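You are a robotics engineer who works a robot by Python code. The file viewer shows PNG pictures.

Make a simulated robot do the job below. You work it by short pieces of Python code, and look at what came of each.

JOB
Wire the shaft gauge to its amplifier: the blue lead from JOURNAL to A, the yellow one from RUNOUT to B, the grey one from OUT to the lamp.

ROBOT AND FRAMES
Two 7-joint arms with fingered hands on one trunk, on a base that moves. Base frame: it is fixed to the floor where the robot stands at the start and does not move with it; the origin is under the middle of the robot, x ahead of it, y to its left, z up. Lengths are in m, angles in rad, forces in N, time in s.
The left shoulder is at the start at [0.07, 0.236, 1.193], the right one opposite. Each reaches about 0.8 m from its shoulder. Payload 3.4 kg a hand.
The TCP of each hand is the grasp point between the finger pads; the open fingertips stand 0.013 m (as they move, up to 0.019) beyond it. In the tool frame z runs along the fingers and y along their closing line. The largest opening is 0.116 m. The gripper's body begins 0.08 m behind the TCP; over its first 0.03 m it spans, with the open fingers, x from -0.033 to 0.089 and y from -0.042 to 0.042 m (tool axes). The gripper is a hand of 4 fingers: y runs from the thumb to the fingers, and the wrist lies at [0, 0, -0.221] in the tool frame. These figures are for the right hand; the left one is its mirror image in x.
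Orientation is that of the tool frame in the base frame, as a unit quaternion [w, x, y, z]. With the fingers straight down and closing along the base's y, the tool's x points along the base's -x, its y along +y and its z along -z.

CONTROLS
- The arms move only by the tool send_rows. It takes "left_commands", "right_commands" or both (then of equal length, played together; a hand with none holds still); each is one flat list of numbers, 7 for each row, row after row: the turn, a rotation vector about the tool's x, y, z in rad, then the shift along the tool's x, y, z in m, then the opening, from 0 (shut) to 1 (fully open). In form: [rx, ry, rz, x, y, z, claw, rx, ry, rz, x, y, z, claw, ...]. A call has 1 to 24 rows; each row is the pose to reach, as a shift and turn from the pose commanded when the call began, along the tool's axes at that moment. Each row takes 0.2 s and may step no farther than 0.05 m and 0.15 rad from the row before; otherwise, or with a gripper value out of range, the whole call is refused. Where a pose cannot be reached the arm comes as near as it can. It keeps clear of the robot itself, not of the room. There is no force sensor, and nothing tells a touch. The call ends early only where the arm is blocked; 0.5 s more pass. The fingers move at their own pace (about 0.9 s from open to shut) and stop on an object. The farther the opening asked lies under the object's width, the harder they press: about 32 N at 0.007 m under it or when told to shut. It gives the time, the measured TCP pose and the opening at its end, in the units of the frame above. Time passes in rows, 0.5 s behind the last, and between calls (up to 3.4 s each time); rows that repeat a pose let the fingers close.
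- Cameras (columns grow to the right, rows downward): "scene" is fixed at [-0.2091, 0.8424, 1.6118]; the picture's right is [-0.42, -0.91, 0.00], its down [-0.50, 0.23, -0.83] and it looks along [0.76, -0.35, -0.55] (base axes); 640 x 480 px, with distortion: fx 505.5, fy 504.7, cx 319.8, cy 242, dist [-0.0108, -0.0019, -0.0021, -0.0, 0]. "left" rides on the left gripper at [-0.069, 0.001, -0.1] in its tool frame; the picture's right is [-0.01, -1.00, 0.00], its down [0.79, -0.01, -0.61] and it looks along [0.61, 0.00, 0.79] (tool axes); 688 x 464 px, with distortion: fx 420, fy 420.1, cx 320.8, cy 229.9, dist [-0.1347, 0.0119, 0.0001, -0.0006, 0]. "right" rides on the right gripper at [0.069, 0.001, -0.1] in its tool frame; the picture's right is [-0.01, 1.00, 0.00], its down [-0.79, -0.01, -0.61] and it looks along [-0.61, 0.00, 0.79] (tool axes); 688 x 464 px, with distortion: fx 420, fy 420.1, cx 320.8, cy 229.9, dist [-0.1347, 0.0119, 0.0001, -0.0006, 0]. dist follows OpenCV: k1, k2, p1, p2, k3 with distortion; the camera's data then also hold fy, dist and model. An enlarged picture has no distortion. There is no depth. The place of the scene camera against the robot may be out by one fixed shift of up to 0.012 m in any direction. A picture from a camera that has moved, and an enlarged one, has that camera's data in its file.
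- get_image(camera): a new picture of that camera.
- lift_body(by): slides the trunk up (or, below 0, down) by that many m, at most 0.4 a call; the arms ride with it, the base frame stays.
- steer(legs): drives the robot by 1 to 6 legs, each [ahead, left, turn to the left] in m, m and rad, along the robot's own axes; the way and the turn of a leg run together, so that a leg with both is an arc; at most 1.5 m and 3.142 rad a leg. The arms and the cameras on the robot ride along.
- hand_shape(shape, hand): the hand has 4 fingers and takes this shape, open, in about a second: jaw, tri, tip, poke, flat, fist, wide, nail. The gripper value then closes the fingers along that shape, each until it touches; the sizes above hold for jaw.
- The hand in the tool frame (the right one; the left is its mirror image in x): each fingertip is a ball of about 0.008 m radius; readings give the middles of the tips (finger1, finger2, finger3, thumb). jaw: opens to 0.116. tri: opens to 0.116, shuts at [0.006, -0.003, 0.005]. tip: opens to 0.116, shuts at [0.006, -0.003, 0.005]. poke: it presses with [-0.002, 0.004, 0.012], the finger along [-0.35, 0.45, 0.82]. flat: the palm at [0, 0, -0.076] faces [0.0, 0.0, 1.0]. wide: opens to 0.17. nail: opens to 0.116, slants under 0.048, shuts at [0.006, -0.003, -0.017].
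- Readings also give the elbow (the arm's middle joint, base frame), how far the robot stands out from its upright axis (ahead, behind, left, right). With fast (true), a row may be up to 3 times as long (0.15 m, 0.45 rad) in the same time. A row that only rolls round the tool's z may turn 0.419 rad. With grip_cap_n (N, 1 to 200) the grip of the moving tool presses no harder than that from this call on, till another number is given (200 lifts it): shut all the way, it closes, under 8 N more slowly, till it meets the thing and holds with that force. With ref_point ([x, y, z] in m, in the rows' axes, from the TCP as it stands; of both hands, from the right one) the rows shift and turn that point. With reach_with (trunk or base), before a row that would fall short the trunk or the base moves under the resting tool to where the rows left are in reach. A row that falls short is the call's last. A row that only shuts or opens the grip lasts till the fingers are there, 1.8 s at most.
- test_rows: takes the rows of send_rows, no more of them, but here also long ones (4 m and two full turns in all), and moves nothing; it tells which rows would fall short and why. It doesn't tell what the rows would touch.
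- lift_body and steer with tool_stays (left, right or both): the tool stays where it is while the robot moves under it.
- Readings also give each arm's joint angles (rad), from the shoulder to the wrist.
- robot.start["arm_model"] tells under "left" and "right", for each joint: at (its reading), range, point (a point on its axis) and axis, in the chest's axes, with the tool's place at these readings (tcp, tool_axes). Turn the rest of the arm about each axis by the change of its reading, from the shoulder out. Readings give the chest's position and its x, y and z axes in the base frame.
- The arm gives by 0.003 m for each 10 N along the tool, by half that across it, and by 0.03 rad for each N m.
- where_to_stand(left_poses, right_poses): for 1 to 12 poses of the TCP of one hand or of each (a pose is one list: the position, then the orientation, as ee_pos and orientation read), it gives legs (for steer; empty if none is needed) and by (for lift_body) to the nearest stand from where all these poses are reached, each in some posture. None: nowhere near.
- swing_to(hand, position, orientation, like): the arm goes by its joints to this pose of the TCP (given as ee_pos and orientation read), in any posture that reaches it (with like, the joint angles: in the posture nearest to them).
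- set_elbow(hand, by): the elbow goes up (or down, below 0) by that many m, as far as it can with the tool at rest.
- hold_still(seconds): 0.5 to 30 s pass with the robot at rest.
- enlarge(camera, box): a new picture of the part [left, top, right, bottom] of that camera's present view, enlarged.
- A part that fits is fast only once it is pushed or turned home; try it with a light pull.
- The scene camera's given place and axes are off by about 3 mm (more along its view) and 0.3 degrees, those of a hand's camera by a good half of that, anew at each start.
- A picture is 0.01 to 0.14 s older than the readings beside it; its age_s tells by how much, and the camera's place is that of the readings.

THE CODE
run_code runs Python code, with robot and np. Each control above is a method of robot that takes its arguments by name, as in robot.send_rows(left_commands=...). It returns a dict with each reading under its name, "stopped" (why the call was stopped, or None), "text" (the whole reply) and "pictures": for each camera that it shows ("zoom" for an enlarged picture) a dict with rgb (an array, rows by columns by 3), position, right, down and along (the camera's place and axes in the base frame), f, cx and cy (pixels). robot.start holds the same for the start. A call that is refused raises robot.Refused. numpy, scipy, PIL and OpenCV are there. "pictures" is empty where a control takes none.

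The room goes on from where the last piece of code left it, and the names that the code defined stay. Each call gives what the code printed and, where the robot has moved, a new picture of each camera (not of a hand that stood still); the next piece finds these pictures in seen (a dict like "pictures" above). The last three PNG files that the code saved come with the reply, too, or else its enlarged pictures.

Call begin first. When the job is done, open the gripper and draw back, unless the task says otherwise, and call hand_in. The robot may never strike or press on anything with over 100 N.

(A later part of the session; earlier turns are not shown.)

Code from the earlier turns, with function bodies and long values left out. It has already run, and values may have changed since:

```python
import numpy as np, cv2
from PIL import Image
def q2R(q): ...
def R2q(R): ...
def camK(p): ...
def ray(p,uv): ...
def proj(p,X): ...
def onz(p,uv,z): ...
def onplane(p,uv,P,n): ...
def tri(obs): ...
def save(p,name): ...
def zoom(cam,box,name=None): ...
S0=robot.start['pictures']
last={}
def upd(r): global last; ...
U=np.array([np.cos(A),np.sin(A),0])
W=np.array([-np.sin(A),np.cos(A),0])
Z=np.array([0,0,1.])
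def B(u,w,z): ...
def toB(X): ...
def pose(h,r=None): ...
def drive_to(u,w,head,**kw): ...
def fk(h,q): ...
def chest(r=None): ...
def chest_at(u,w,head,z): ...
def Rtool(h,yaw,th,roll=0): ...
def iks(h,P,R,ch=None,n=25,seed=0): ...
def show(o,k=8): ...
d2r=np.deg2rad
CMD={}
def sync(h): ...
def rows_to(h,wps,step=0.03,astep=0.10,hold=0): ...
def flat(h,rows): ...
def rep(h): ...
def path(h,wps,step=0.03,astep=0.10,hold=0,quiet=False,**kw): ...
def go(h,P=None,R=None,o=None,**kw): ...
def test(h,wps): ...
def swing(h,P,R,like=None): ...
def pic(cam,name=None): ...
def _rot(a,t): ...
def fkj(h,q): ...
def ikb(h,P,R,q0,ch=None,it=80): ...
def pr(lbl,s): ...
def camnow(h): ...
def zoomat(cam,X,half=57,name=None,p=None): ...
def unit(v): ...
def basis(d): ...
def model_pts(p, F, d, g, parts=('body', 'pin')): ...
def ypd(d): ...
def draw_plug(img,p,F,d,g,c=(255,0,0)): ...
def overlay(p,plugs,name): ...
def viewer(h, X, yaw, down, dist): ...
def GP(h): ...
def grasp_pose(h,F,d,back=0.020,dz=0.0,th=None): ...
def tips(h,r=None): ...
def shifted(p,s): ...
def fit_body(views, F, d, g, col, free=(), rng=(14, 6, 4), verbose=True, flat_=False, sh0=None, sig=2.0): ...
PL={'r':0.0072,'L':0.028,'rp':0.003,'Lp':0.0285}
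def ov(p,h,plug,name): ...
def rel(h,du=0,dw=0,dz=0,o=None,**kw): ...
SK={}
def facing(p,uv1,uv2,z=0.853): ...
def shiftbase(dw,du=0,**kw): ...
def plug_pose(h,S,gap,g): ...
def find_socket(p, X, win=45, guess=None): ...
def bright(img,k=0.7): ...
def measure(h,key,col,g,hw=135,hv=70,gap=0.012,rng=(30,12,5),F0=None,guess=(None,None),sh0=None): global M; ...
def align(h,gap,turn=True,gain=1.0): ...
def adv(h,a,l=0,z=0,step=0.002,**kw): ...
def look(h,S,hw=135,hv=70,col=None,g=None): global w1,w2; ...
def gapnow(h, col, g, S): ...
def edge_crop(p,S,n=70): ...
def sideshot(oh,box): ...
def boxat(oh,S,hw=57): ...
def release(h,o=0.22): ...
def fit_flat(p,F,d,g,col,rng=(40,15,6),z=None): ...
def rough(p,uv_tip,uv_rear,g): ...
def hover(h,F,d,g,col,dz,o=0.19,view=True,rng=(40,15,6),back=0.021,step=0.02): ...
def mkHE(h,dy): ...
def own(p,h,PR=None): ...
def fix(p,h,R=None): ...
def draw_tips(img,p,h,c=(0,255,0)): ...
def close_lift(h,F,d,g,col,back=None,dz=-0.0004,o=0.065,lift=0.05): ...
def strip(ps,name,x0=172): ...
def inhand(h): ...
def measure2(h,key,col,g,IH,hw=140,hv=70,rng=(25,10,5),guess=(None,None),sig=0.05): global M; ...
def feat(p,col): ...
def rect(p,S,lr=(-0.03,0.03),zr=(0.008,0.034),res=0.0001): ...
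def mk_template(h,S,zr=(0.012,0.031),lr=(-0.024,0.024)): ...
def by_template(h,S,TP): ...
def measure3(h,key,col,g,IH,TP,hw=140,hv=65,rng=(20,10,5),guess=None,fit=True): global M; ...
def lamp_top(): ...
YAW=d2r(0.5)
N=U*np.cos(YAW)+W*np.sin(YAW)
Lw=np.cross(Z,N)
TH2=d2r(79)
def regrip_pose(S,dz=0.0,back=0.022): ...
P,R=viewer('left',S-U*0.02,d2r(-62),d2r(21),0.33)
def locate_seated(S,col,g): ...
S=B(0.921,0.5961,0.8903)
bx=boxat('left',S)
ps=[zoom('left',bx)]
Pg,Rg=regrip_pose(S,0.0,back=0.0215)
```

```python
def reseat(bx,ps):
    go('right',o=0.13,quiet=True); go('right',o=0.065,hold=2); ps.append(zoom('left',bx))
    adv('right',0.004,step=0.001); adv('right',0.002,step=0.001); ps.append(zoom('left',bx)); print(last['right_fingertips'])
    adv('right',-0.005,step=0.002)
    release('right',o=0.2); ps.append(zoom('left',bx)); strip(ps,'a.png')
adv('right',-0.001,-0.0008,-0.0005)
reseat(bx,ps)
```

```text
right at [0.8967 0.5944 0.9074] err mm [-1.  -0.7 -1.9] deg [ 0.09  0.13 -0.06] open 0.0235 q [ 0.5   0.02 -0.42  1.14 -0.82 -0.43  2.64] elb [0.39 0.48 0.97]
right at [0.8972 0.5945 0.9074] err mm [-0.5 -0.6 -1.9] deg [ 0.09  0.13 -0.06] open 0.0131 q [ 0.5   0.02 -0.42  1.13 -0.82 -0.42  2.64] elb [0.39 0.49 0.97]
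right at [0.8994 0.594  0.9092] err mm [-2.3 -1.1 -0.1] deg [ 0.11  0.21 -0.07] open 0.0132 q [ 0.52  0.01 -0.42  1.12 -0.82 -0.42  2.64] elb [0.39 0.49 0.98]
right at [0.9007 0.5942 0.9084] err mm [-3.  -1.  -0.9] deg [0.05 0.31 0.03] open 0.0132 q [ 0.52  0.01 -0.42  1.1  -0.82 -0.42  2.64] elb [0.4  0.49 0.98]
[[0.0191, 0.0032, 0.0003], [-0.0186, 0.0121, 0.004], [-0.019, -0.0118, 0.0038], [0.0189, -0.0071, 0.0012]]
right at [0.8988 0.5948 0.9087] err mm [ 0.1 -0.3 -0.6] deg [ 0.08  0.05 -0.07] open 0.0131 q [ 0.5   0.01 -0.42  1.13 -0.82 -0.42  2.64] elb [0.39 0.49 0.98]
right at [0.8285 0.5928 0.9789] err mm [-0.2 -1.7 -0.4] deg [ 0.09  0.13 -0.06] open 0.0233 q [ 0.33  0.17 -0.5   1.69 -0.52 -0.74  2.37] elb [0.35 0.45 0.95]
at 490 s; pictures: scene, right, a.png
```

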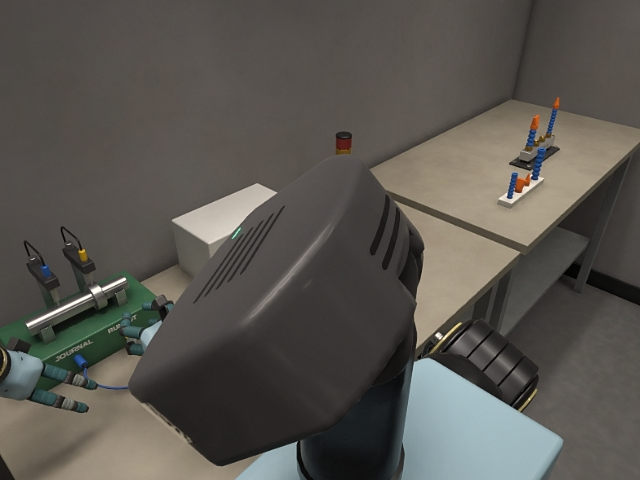

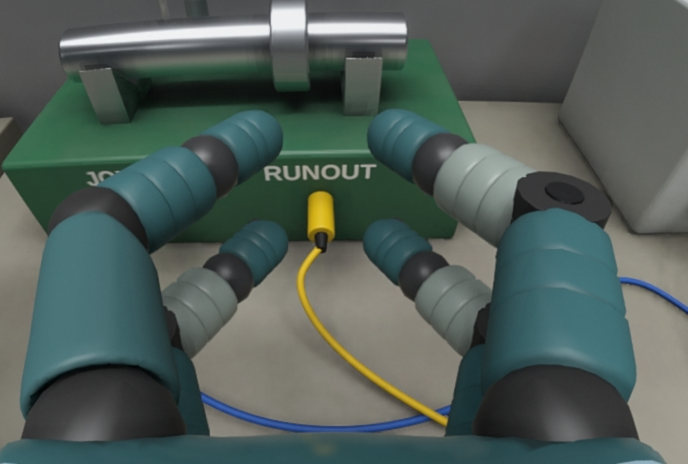

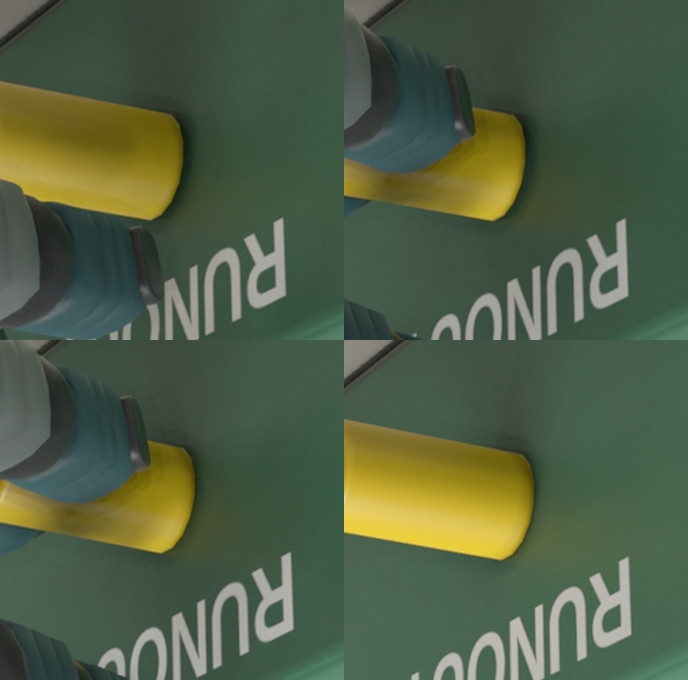

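```python
Pg2=Pg+N*(-0.0005)+Lw*(-0.0008)+Z*(-0.0003)
path('right',[(Pg2+Z*0.03-N*0.01,Rg,0.2),(Pg2+Z*0.02,Rg,0.2)],step=0.012,quiet=True); go('right',Pg2,Rg,step=0.005)
ps=[zoom('left',bx)]
go('right',o=0.13,quiet=True); go('right',o=0.065,hold=2)
adv('right',0.006,step=0.001); ps.append(zoom('left',bx))
adv('right',0.0025,step=0.001); ps.append(zoom('left',bx))
adv('right',-0.0065,step=0.002)
release('right',o=0.2); ps.append(zoom('left',bx)); strip(ps,'a.png')
```

```text
right at [0.898  0.5939 0.9086] err mm [-0.2 -1.2 -0.9] deg [ 0.11  0.21 -0.07] open 0.0233 q [ 0.5   0.   -0.41  1.13 -0.82 -0.42  2.62] elb [0.39 0.49 0.97]
right at [0.8976 0.5939 0.9088] err mm [-0.6 -1.2 -0.7] deg [ 0.08  0.05 -0.07] open 0.0075 q [ 0.5   0.   -0.41  1.14 -0.82 -0.42  2.62] elb [0.39 0.49 0.97]
right at [0.9014 0.5949 0.9087] err mm [-2.8 -0.3 -0.8] deg [0.05 0.31 0.03] open 0.0082 q [ 0.52 -0.   -0.4   1.1  -0.83 -0.41  2.62] elb [0.4  0.49 0.98]
right at [0.9032 0.5951 0.9094] err mm [-3.5 -0.  -0.1] deg [0.14 0.29 0.1 ] open 0.0079 q [ 0.52 -0.03 -0.36  1.09 -0.83 -0.38  2.59] elb [0.4  0.5  0.98]
right at [0.901  0.5946 0.9092] err mm [ 0.8 -0.5 -0.3] deg [ 0.16  0.03 -0.  ] open 0.007 q [ 0.5  -0.02 -0.36  1.12 -0.83 -0.39  2.58] elb [0.39 0.49 0.97]
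right at [0.8304 0.5946 0.9788] err mm [ 0.1  0.1 -0.7] deg [ 0.09  0.13 -0.06] open 0.0235 q [ 0.32  0.13 -0.46  1.69 -0.52 -0.72  2.32] elb [0.35 0.46 0.95]
at 505 s; pictures: scene, a.png
```

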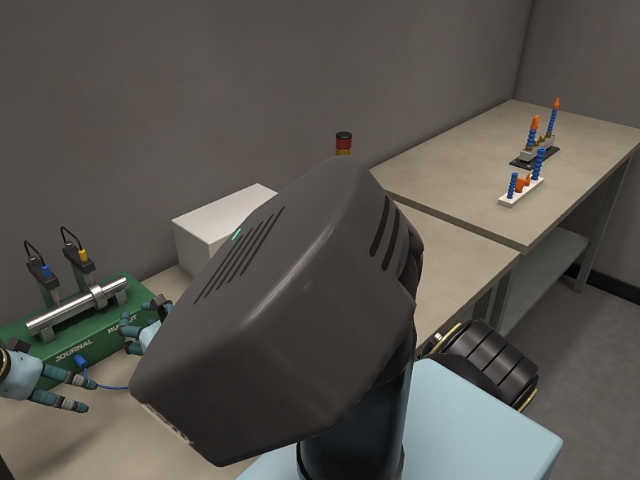

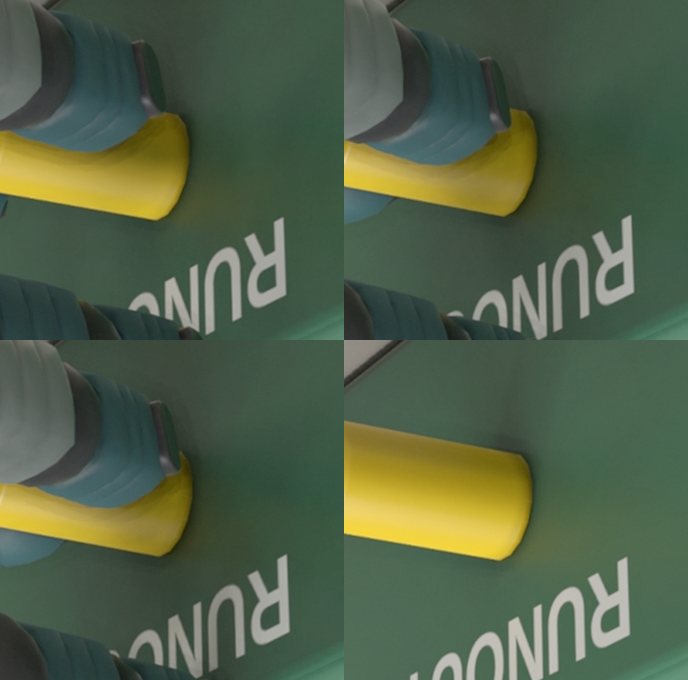

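```python
P,R=CMD['left']
path('left',[(P+B(-0.05,0.02,0.08),R,1.0),(B(.66,.88,1.10),Rtool('right',d2r(-62),d2r(28)),1.0)])
go('right',B(.80,.60,1.01))
r=drive_to(0.165,0.445,0.0); sync('left'); sync('right')
S=B(0.9245,0.331,0.890)
P,R=viewer('left',S-U*0.02,d2r(-60),d2r(21),0.33); print(toB(P))
path('left',[(P+B(-0.04,0.02,0.07),R,1.0),(P,R,1.0)],astep=0.08)
Pg,Rg=regrip_pose(S,0.025); path('right',[(Pg-N*0.03+Z*0.03,Rg,0.2),(Pg,Rg,0.2)],step=0.01,astep=0.06)
Fs=locate_seated(S,'blue',PL)
```

```text
left at [0.6597 0.8795 1.0994] err mm [-0.3 -0.5 -0.6] deg [ 0.04 -0.13  0.18] open 0.1158 q [ 1.61  1.05 -1.32  1.9  -1.36  1.36  1.36] elb [0.39 1.18 1.21]
right at [0.7989 0.5982 1.0089] err mm [-1.1 -1.8 -1.1] deg [ 0.08  0.05 -0.07] open 0.0235 q [ 0.26  0.14 -0.47  1.86 -0.48 -0.84  2.25] elb [0.33 0.45 0.94]
robot at [0.1661 0.4479] -0.0020000000000000018
[0.8068 0.5023 0.9587]
left at [0.8055 0.501  0.9587] err mm [-1.3 -1.3  0. ] deg [-0.15 -0.19 -0.13] open 0.1158 q [ 1.39  0.43 -1.43  1.13 -1.54  1.05  1.15] elb [0.49 0.77 1.16]
right at [0.9016 0.3318 0.9355] err mm [-0.1  1.   1. ] deg [ 0.11  0.21 -0.07] open 0.0235 q [ 0.52 -0.03 -0.37  1.17 -0.7  -0.44  2.45] elb [0.39 0.23 0.98]
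F [0.923  0.3299 0.8922] yaw 0.5 pitch 0.0 {} med res px 0.23 shift mm [array([-1.3, -1.7,  2.8])]
at 516 s; pictures: scene, right, left, a.png, b.png
```

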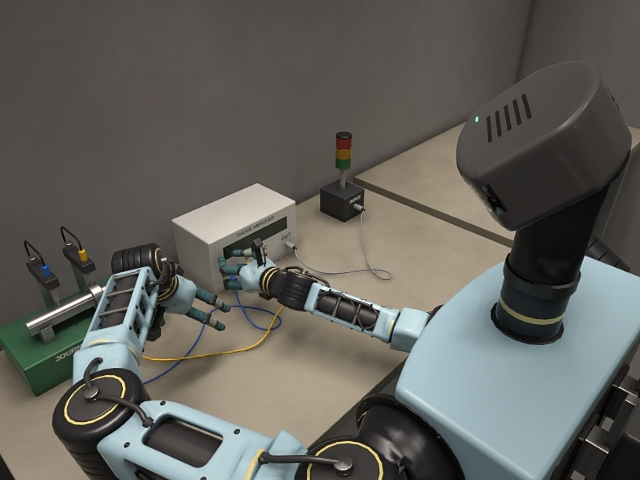

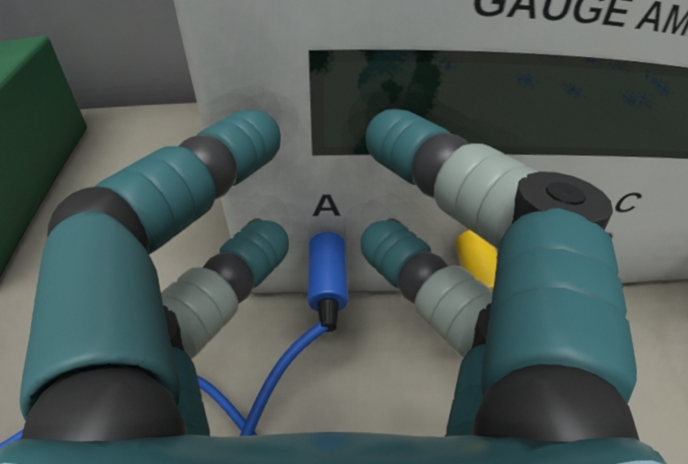

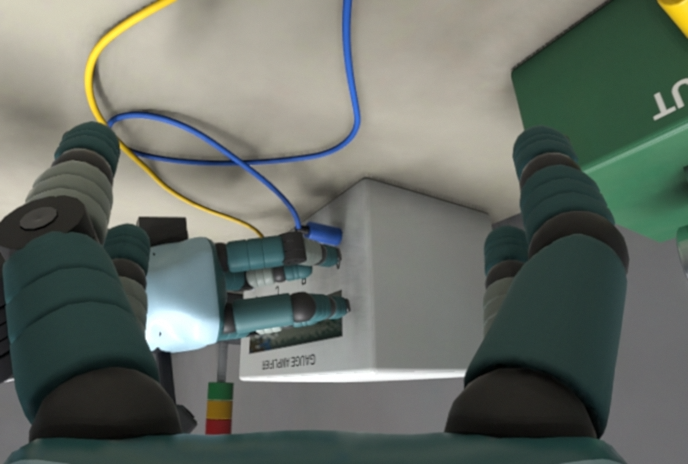

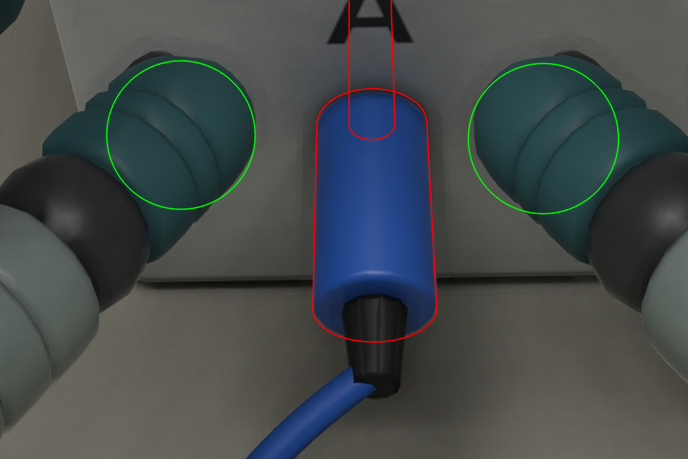

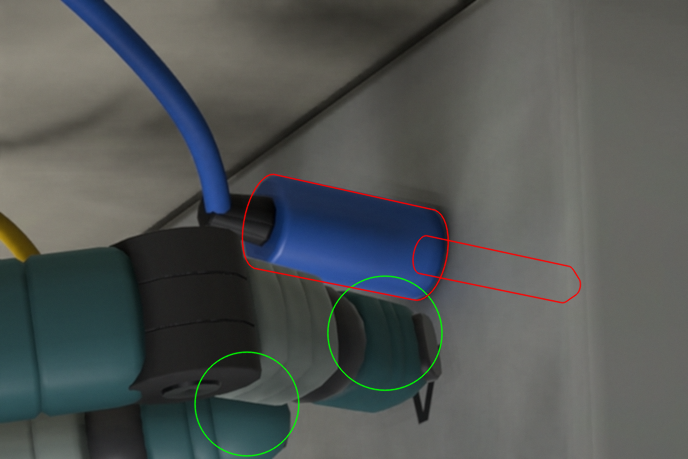

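```python
S=B(0.9245,0.3298,0.8895)
bx=boxat('left',S); ps=[zoom('left',bx)]
Pg,Rg=regrip_pose(S,0.0,back=0.022); go('right',Pg,Rg,step=0.005)
look('right',S)
```

```text
right at [0.9027 0.3318 0.9102] err mm [1.  2.2 1.2] deg [-0.01  0.06 -0.14] open 0.0235 q [ 0.52 -0.05 -0.35  1.08 -0.85 -0.38  2.58] elb [0.4  0.24 0.98]
[[0.0194, 0.0191, 0.0041], [-0.0191, 0.019, 0.0039], [-0.0195, -0.0198, 0.0054], [0.0194, -0.02, 0.0047]]
at 518 s; pictures: scene, right, a.png, b.png
```

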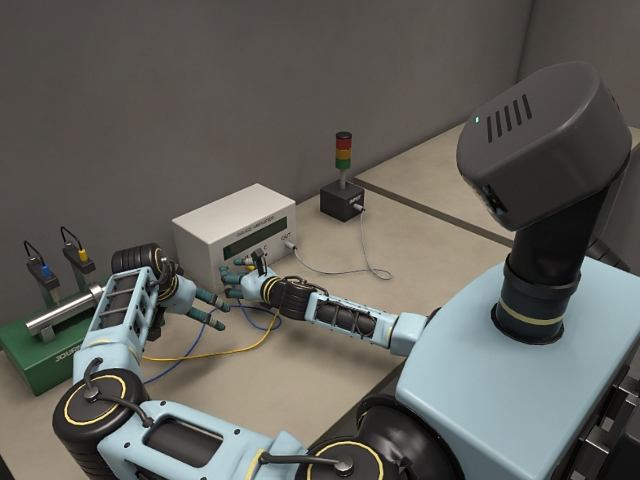

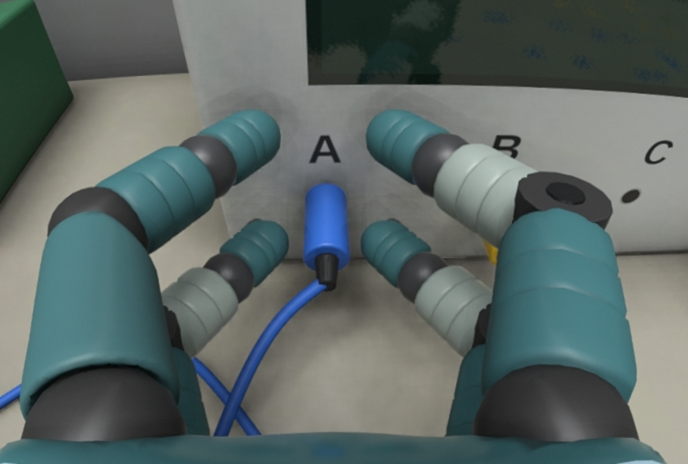

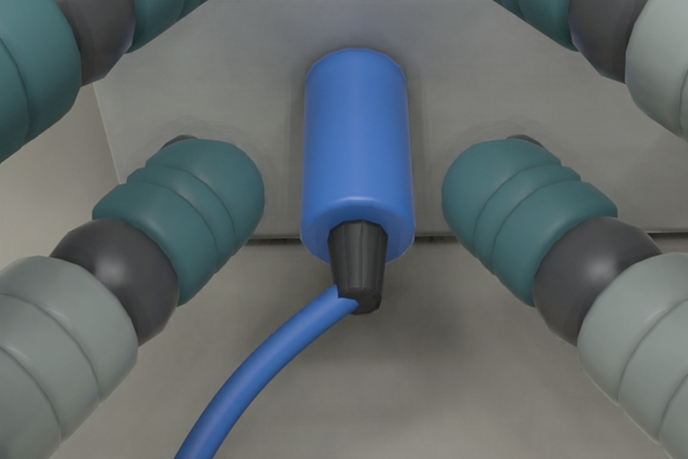

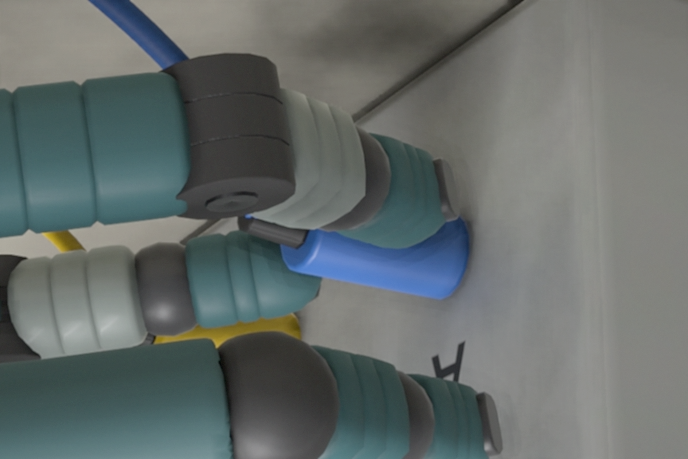

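```python
adv('right',0,-0.0005,0.0003,quiet=True)
go('right',o=0.13,quiet=True); go('right',o=0.065,hold=2)
adv('right',0.0055,step=0.001); ps.append(zoom('left',bx))
adv('right',0.002,step=0.001); ps.append(zoom('left',bx)); print(last['right_fingertips'])
adv('right',-0.006,step=0.002)
release('right',o=0.2); ps.append(zoom('left',bx)); strip(ps,'a.png')
```

```text
right at [0.9035 0.3318 0.91  ] err mm [1.8 2.7 0.7] deg [0.09 0.04 0.09] open 0.0106 q [ 0.52 -0.05 -0.35  1.09 -0.84 -0.38  2.57] elb [0.39 0.24 0.98]
right at [0.9029 0.329  0.9095] err mm [-4.3 -0.2  0.2] deg [0.14 0.29 0.1 ] open 0.0106 q [ 0.53 -0.05 -0.34  1.06 -0.84 -0.37  2.57] elb [0.39 0.24 0.98]
right at [0.9058 0.3313 0.9086] err mm [-3.4  2.1 -0.7] deg [0.11 0.62 0.02] open 0.0108 q [ 0.54 -0.06 -0.34  1.04 -0.85 -0.36  2.58] elb [0.4  0.24 0.98]
[[0.0192, 0.0044, 0.0015], [-0.0191, 0.0126, 0.0031], [-0.0191, -0.012, 0.0039], [0.0186, -0.0072, 0.0017]]
right at [0.9043 0.3293 0.9095] err mm [1.1 0.2 0.2] deg [0.12 0.2  0.08] open 0.0115 q [ 0.52 -0.05 -0.34  1.08 -0.84 -0.37  2.57] elb [0.39 0.23 0.98]
right at [0.832  0.3278 0.9809] err mm [-1.2 -0.7  1.6] deg [ 0.08  0.05 -0.07] open 0.023 q [ 0.33  0.11 -0.45  1.66 -0.52 -0.7   2.3 ] elb [0.35 0.2  0.95]
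at 530 s; pictures: scene, right, a.png
```

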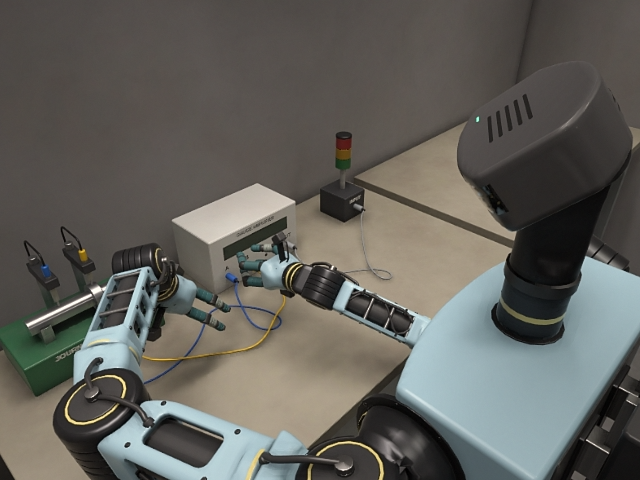

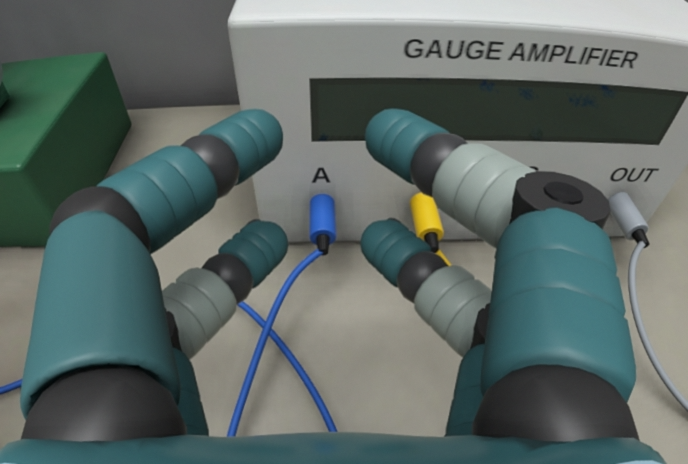

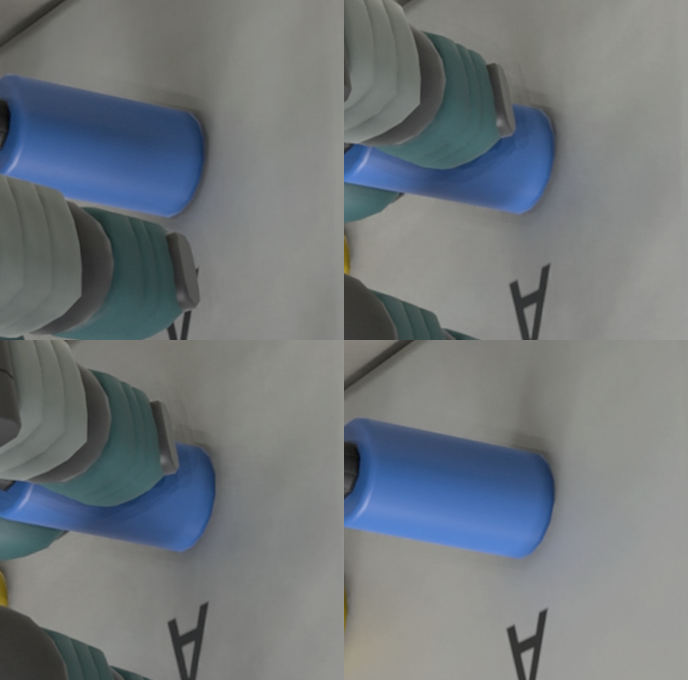

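```python
P,R=CMD['left']
path('left',[(P+B(-0.05,0.02,0.08),R,1.0),(B(.64,.62,1.13),Rtool('right',d2r(-60),d2r(25)),1.0)])
path('right',[(B(.79,.31,1.04),Rtool('right',d2r(10),d2r(70)),0.2),(B(.74,.30,1.12),Rtool('right',d2r(25),d2r(60)),1.0)],step=0.02,astep=0.08,hold=3)
r=drive_to(-0.05,0.30,0.0); sync('left'); sync('right')
upd(robot.hold_still(seconds=4))
zoom('scene',[20,290,180,410],'a.png'); zoom('scene',[200,180,400,330],'b.png')
Image.fromarray(np.hstack([S0['scene']['rgb'],pic('scene')['rgb']])).save('c.png')
```

```text
left at [0.6394 0.6216 1.1309] err mm [-0.6  1.6  0.9] deg [-0.29 -0.08  0.13] open 0.1158 q [ 1.66  1.05 -1.26  1.92 -1.33  1.48  1.45] elb [0.39 0.91 1.23]
right at [0.7411 0.3    1.1223] err mm [ 1.1 -0.   2.3] deg [ 0.   -0.03 -0.02] open 0.1142 q [ 0.62  0.53 -0.3   2.13  0.67 -1.39  1.81] elb [0.4  0.08 1.02]
robot at [-0.0453  0.3011] -0.0010000000000000009
at 542 s; pictures: scene, right, left, a.png, b.png, c.png
```

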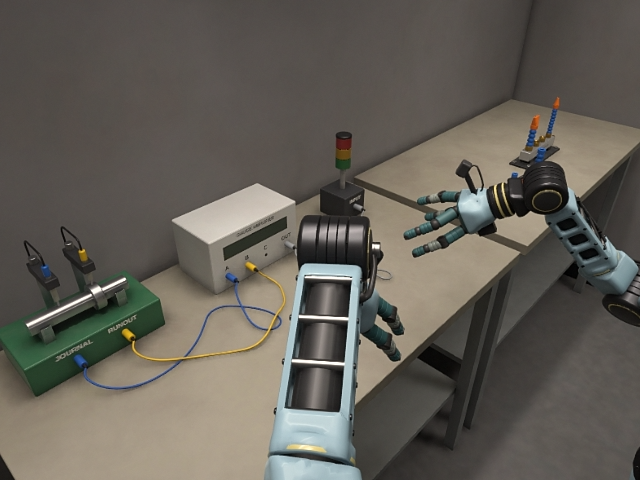

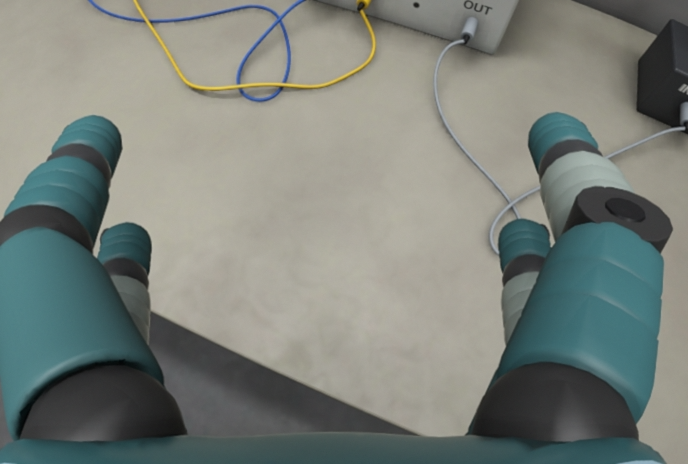

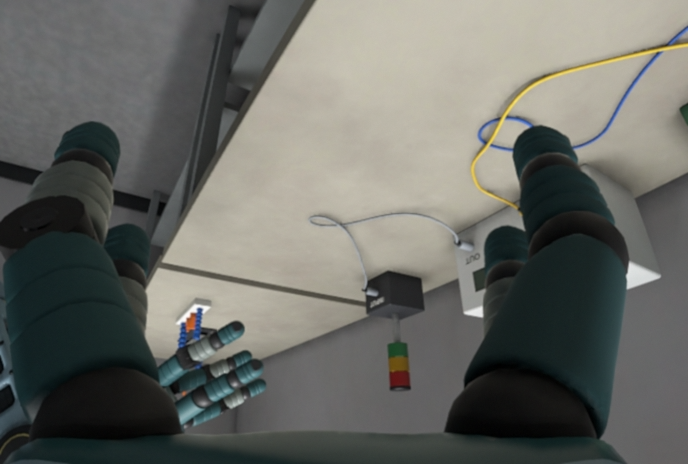

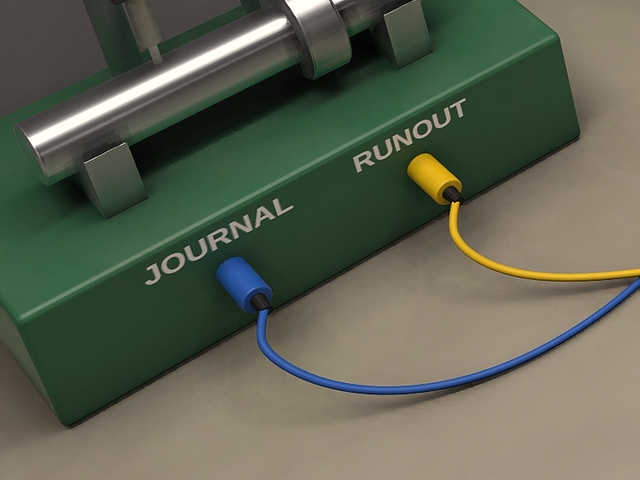

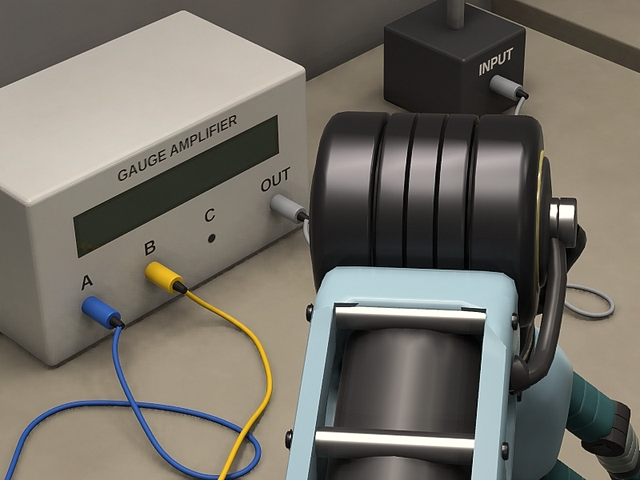

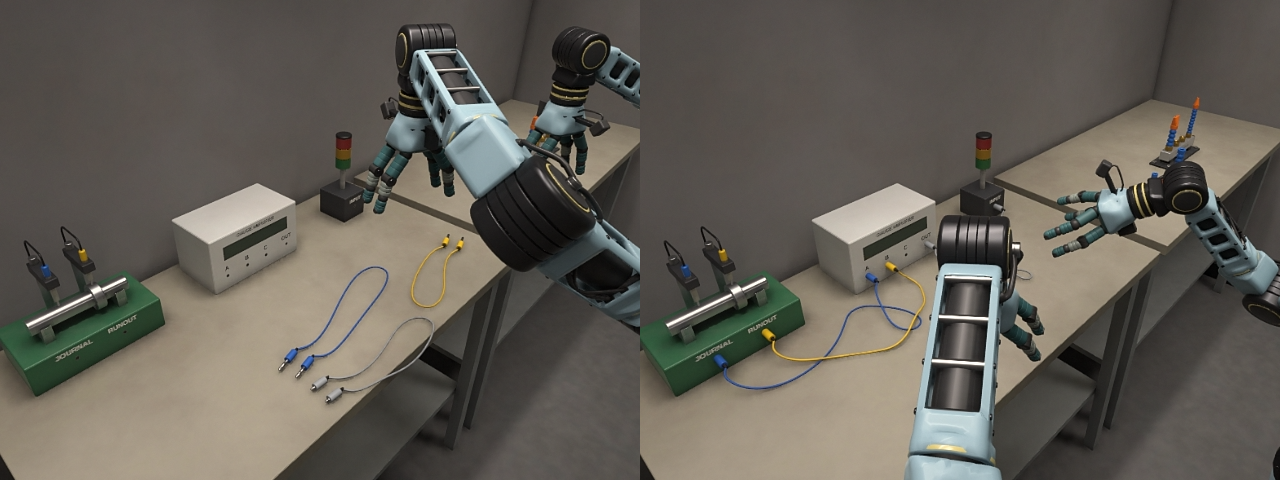

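Request:
hand_in()

```text
Handed in.
```

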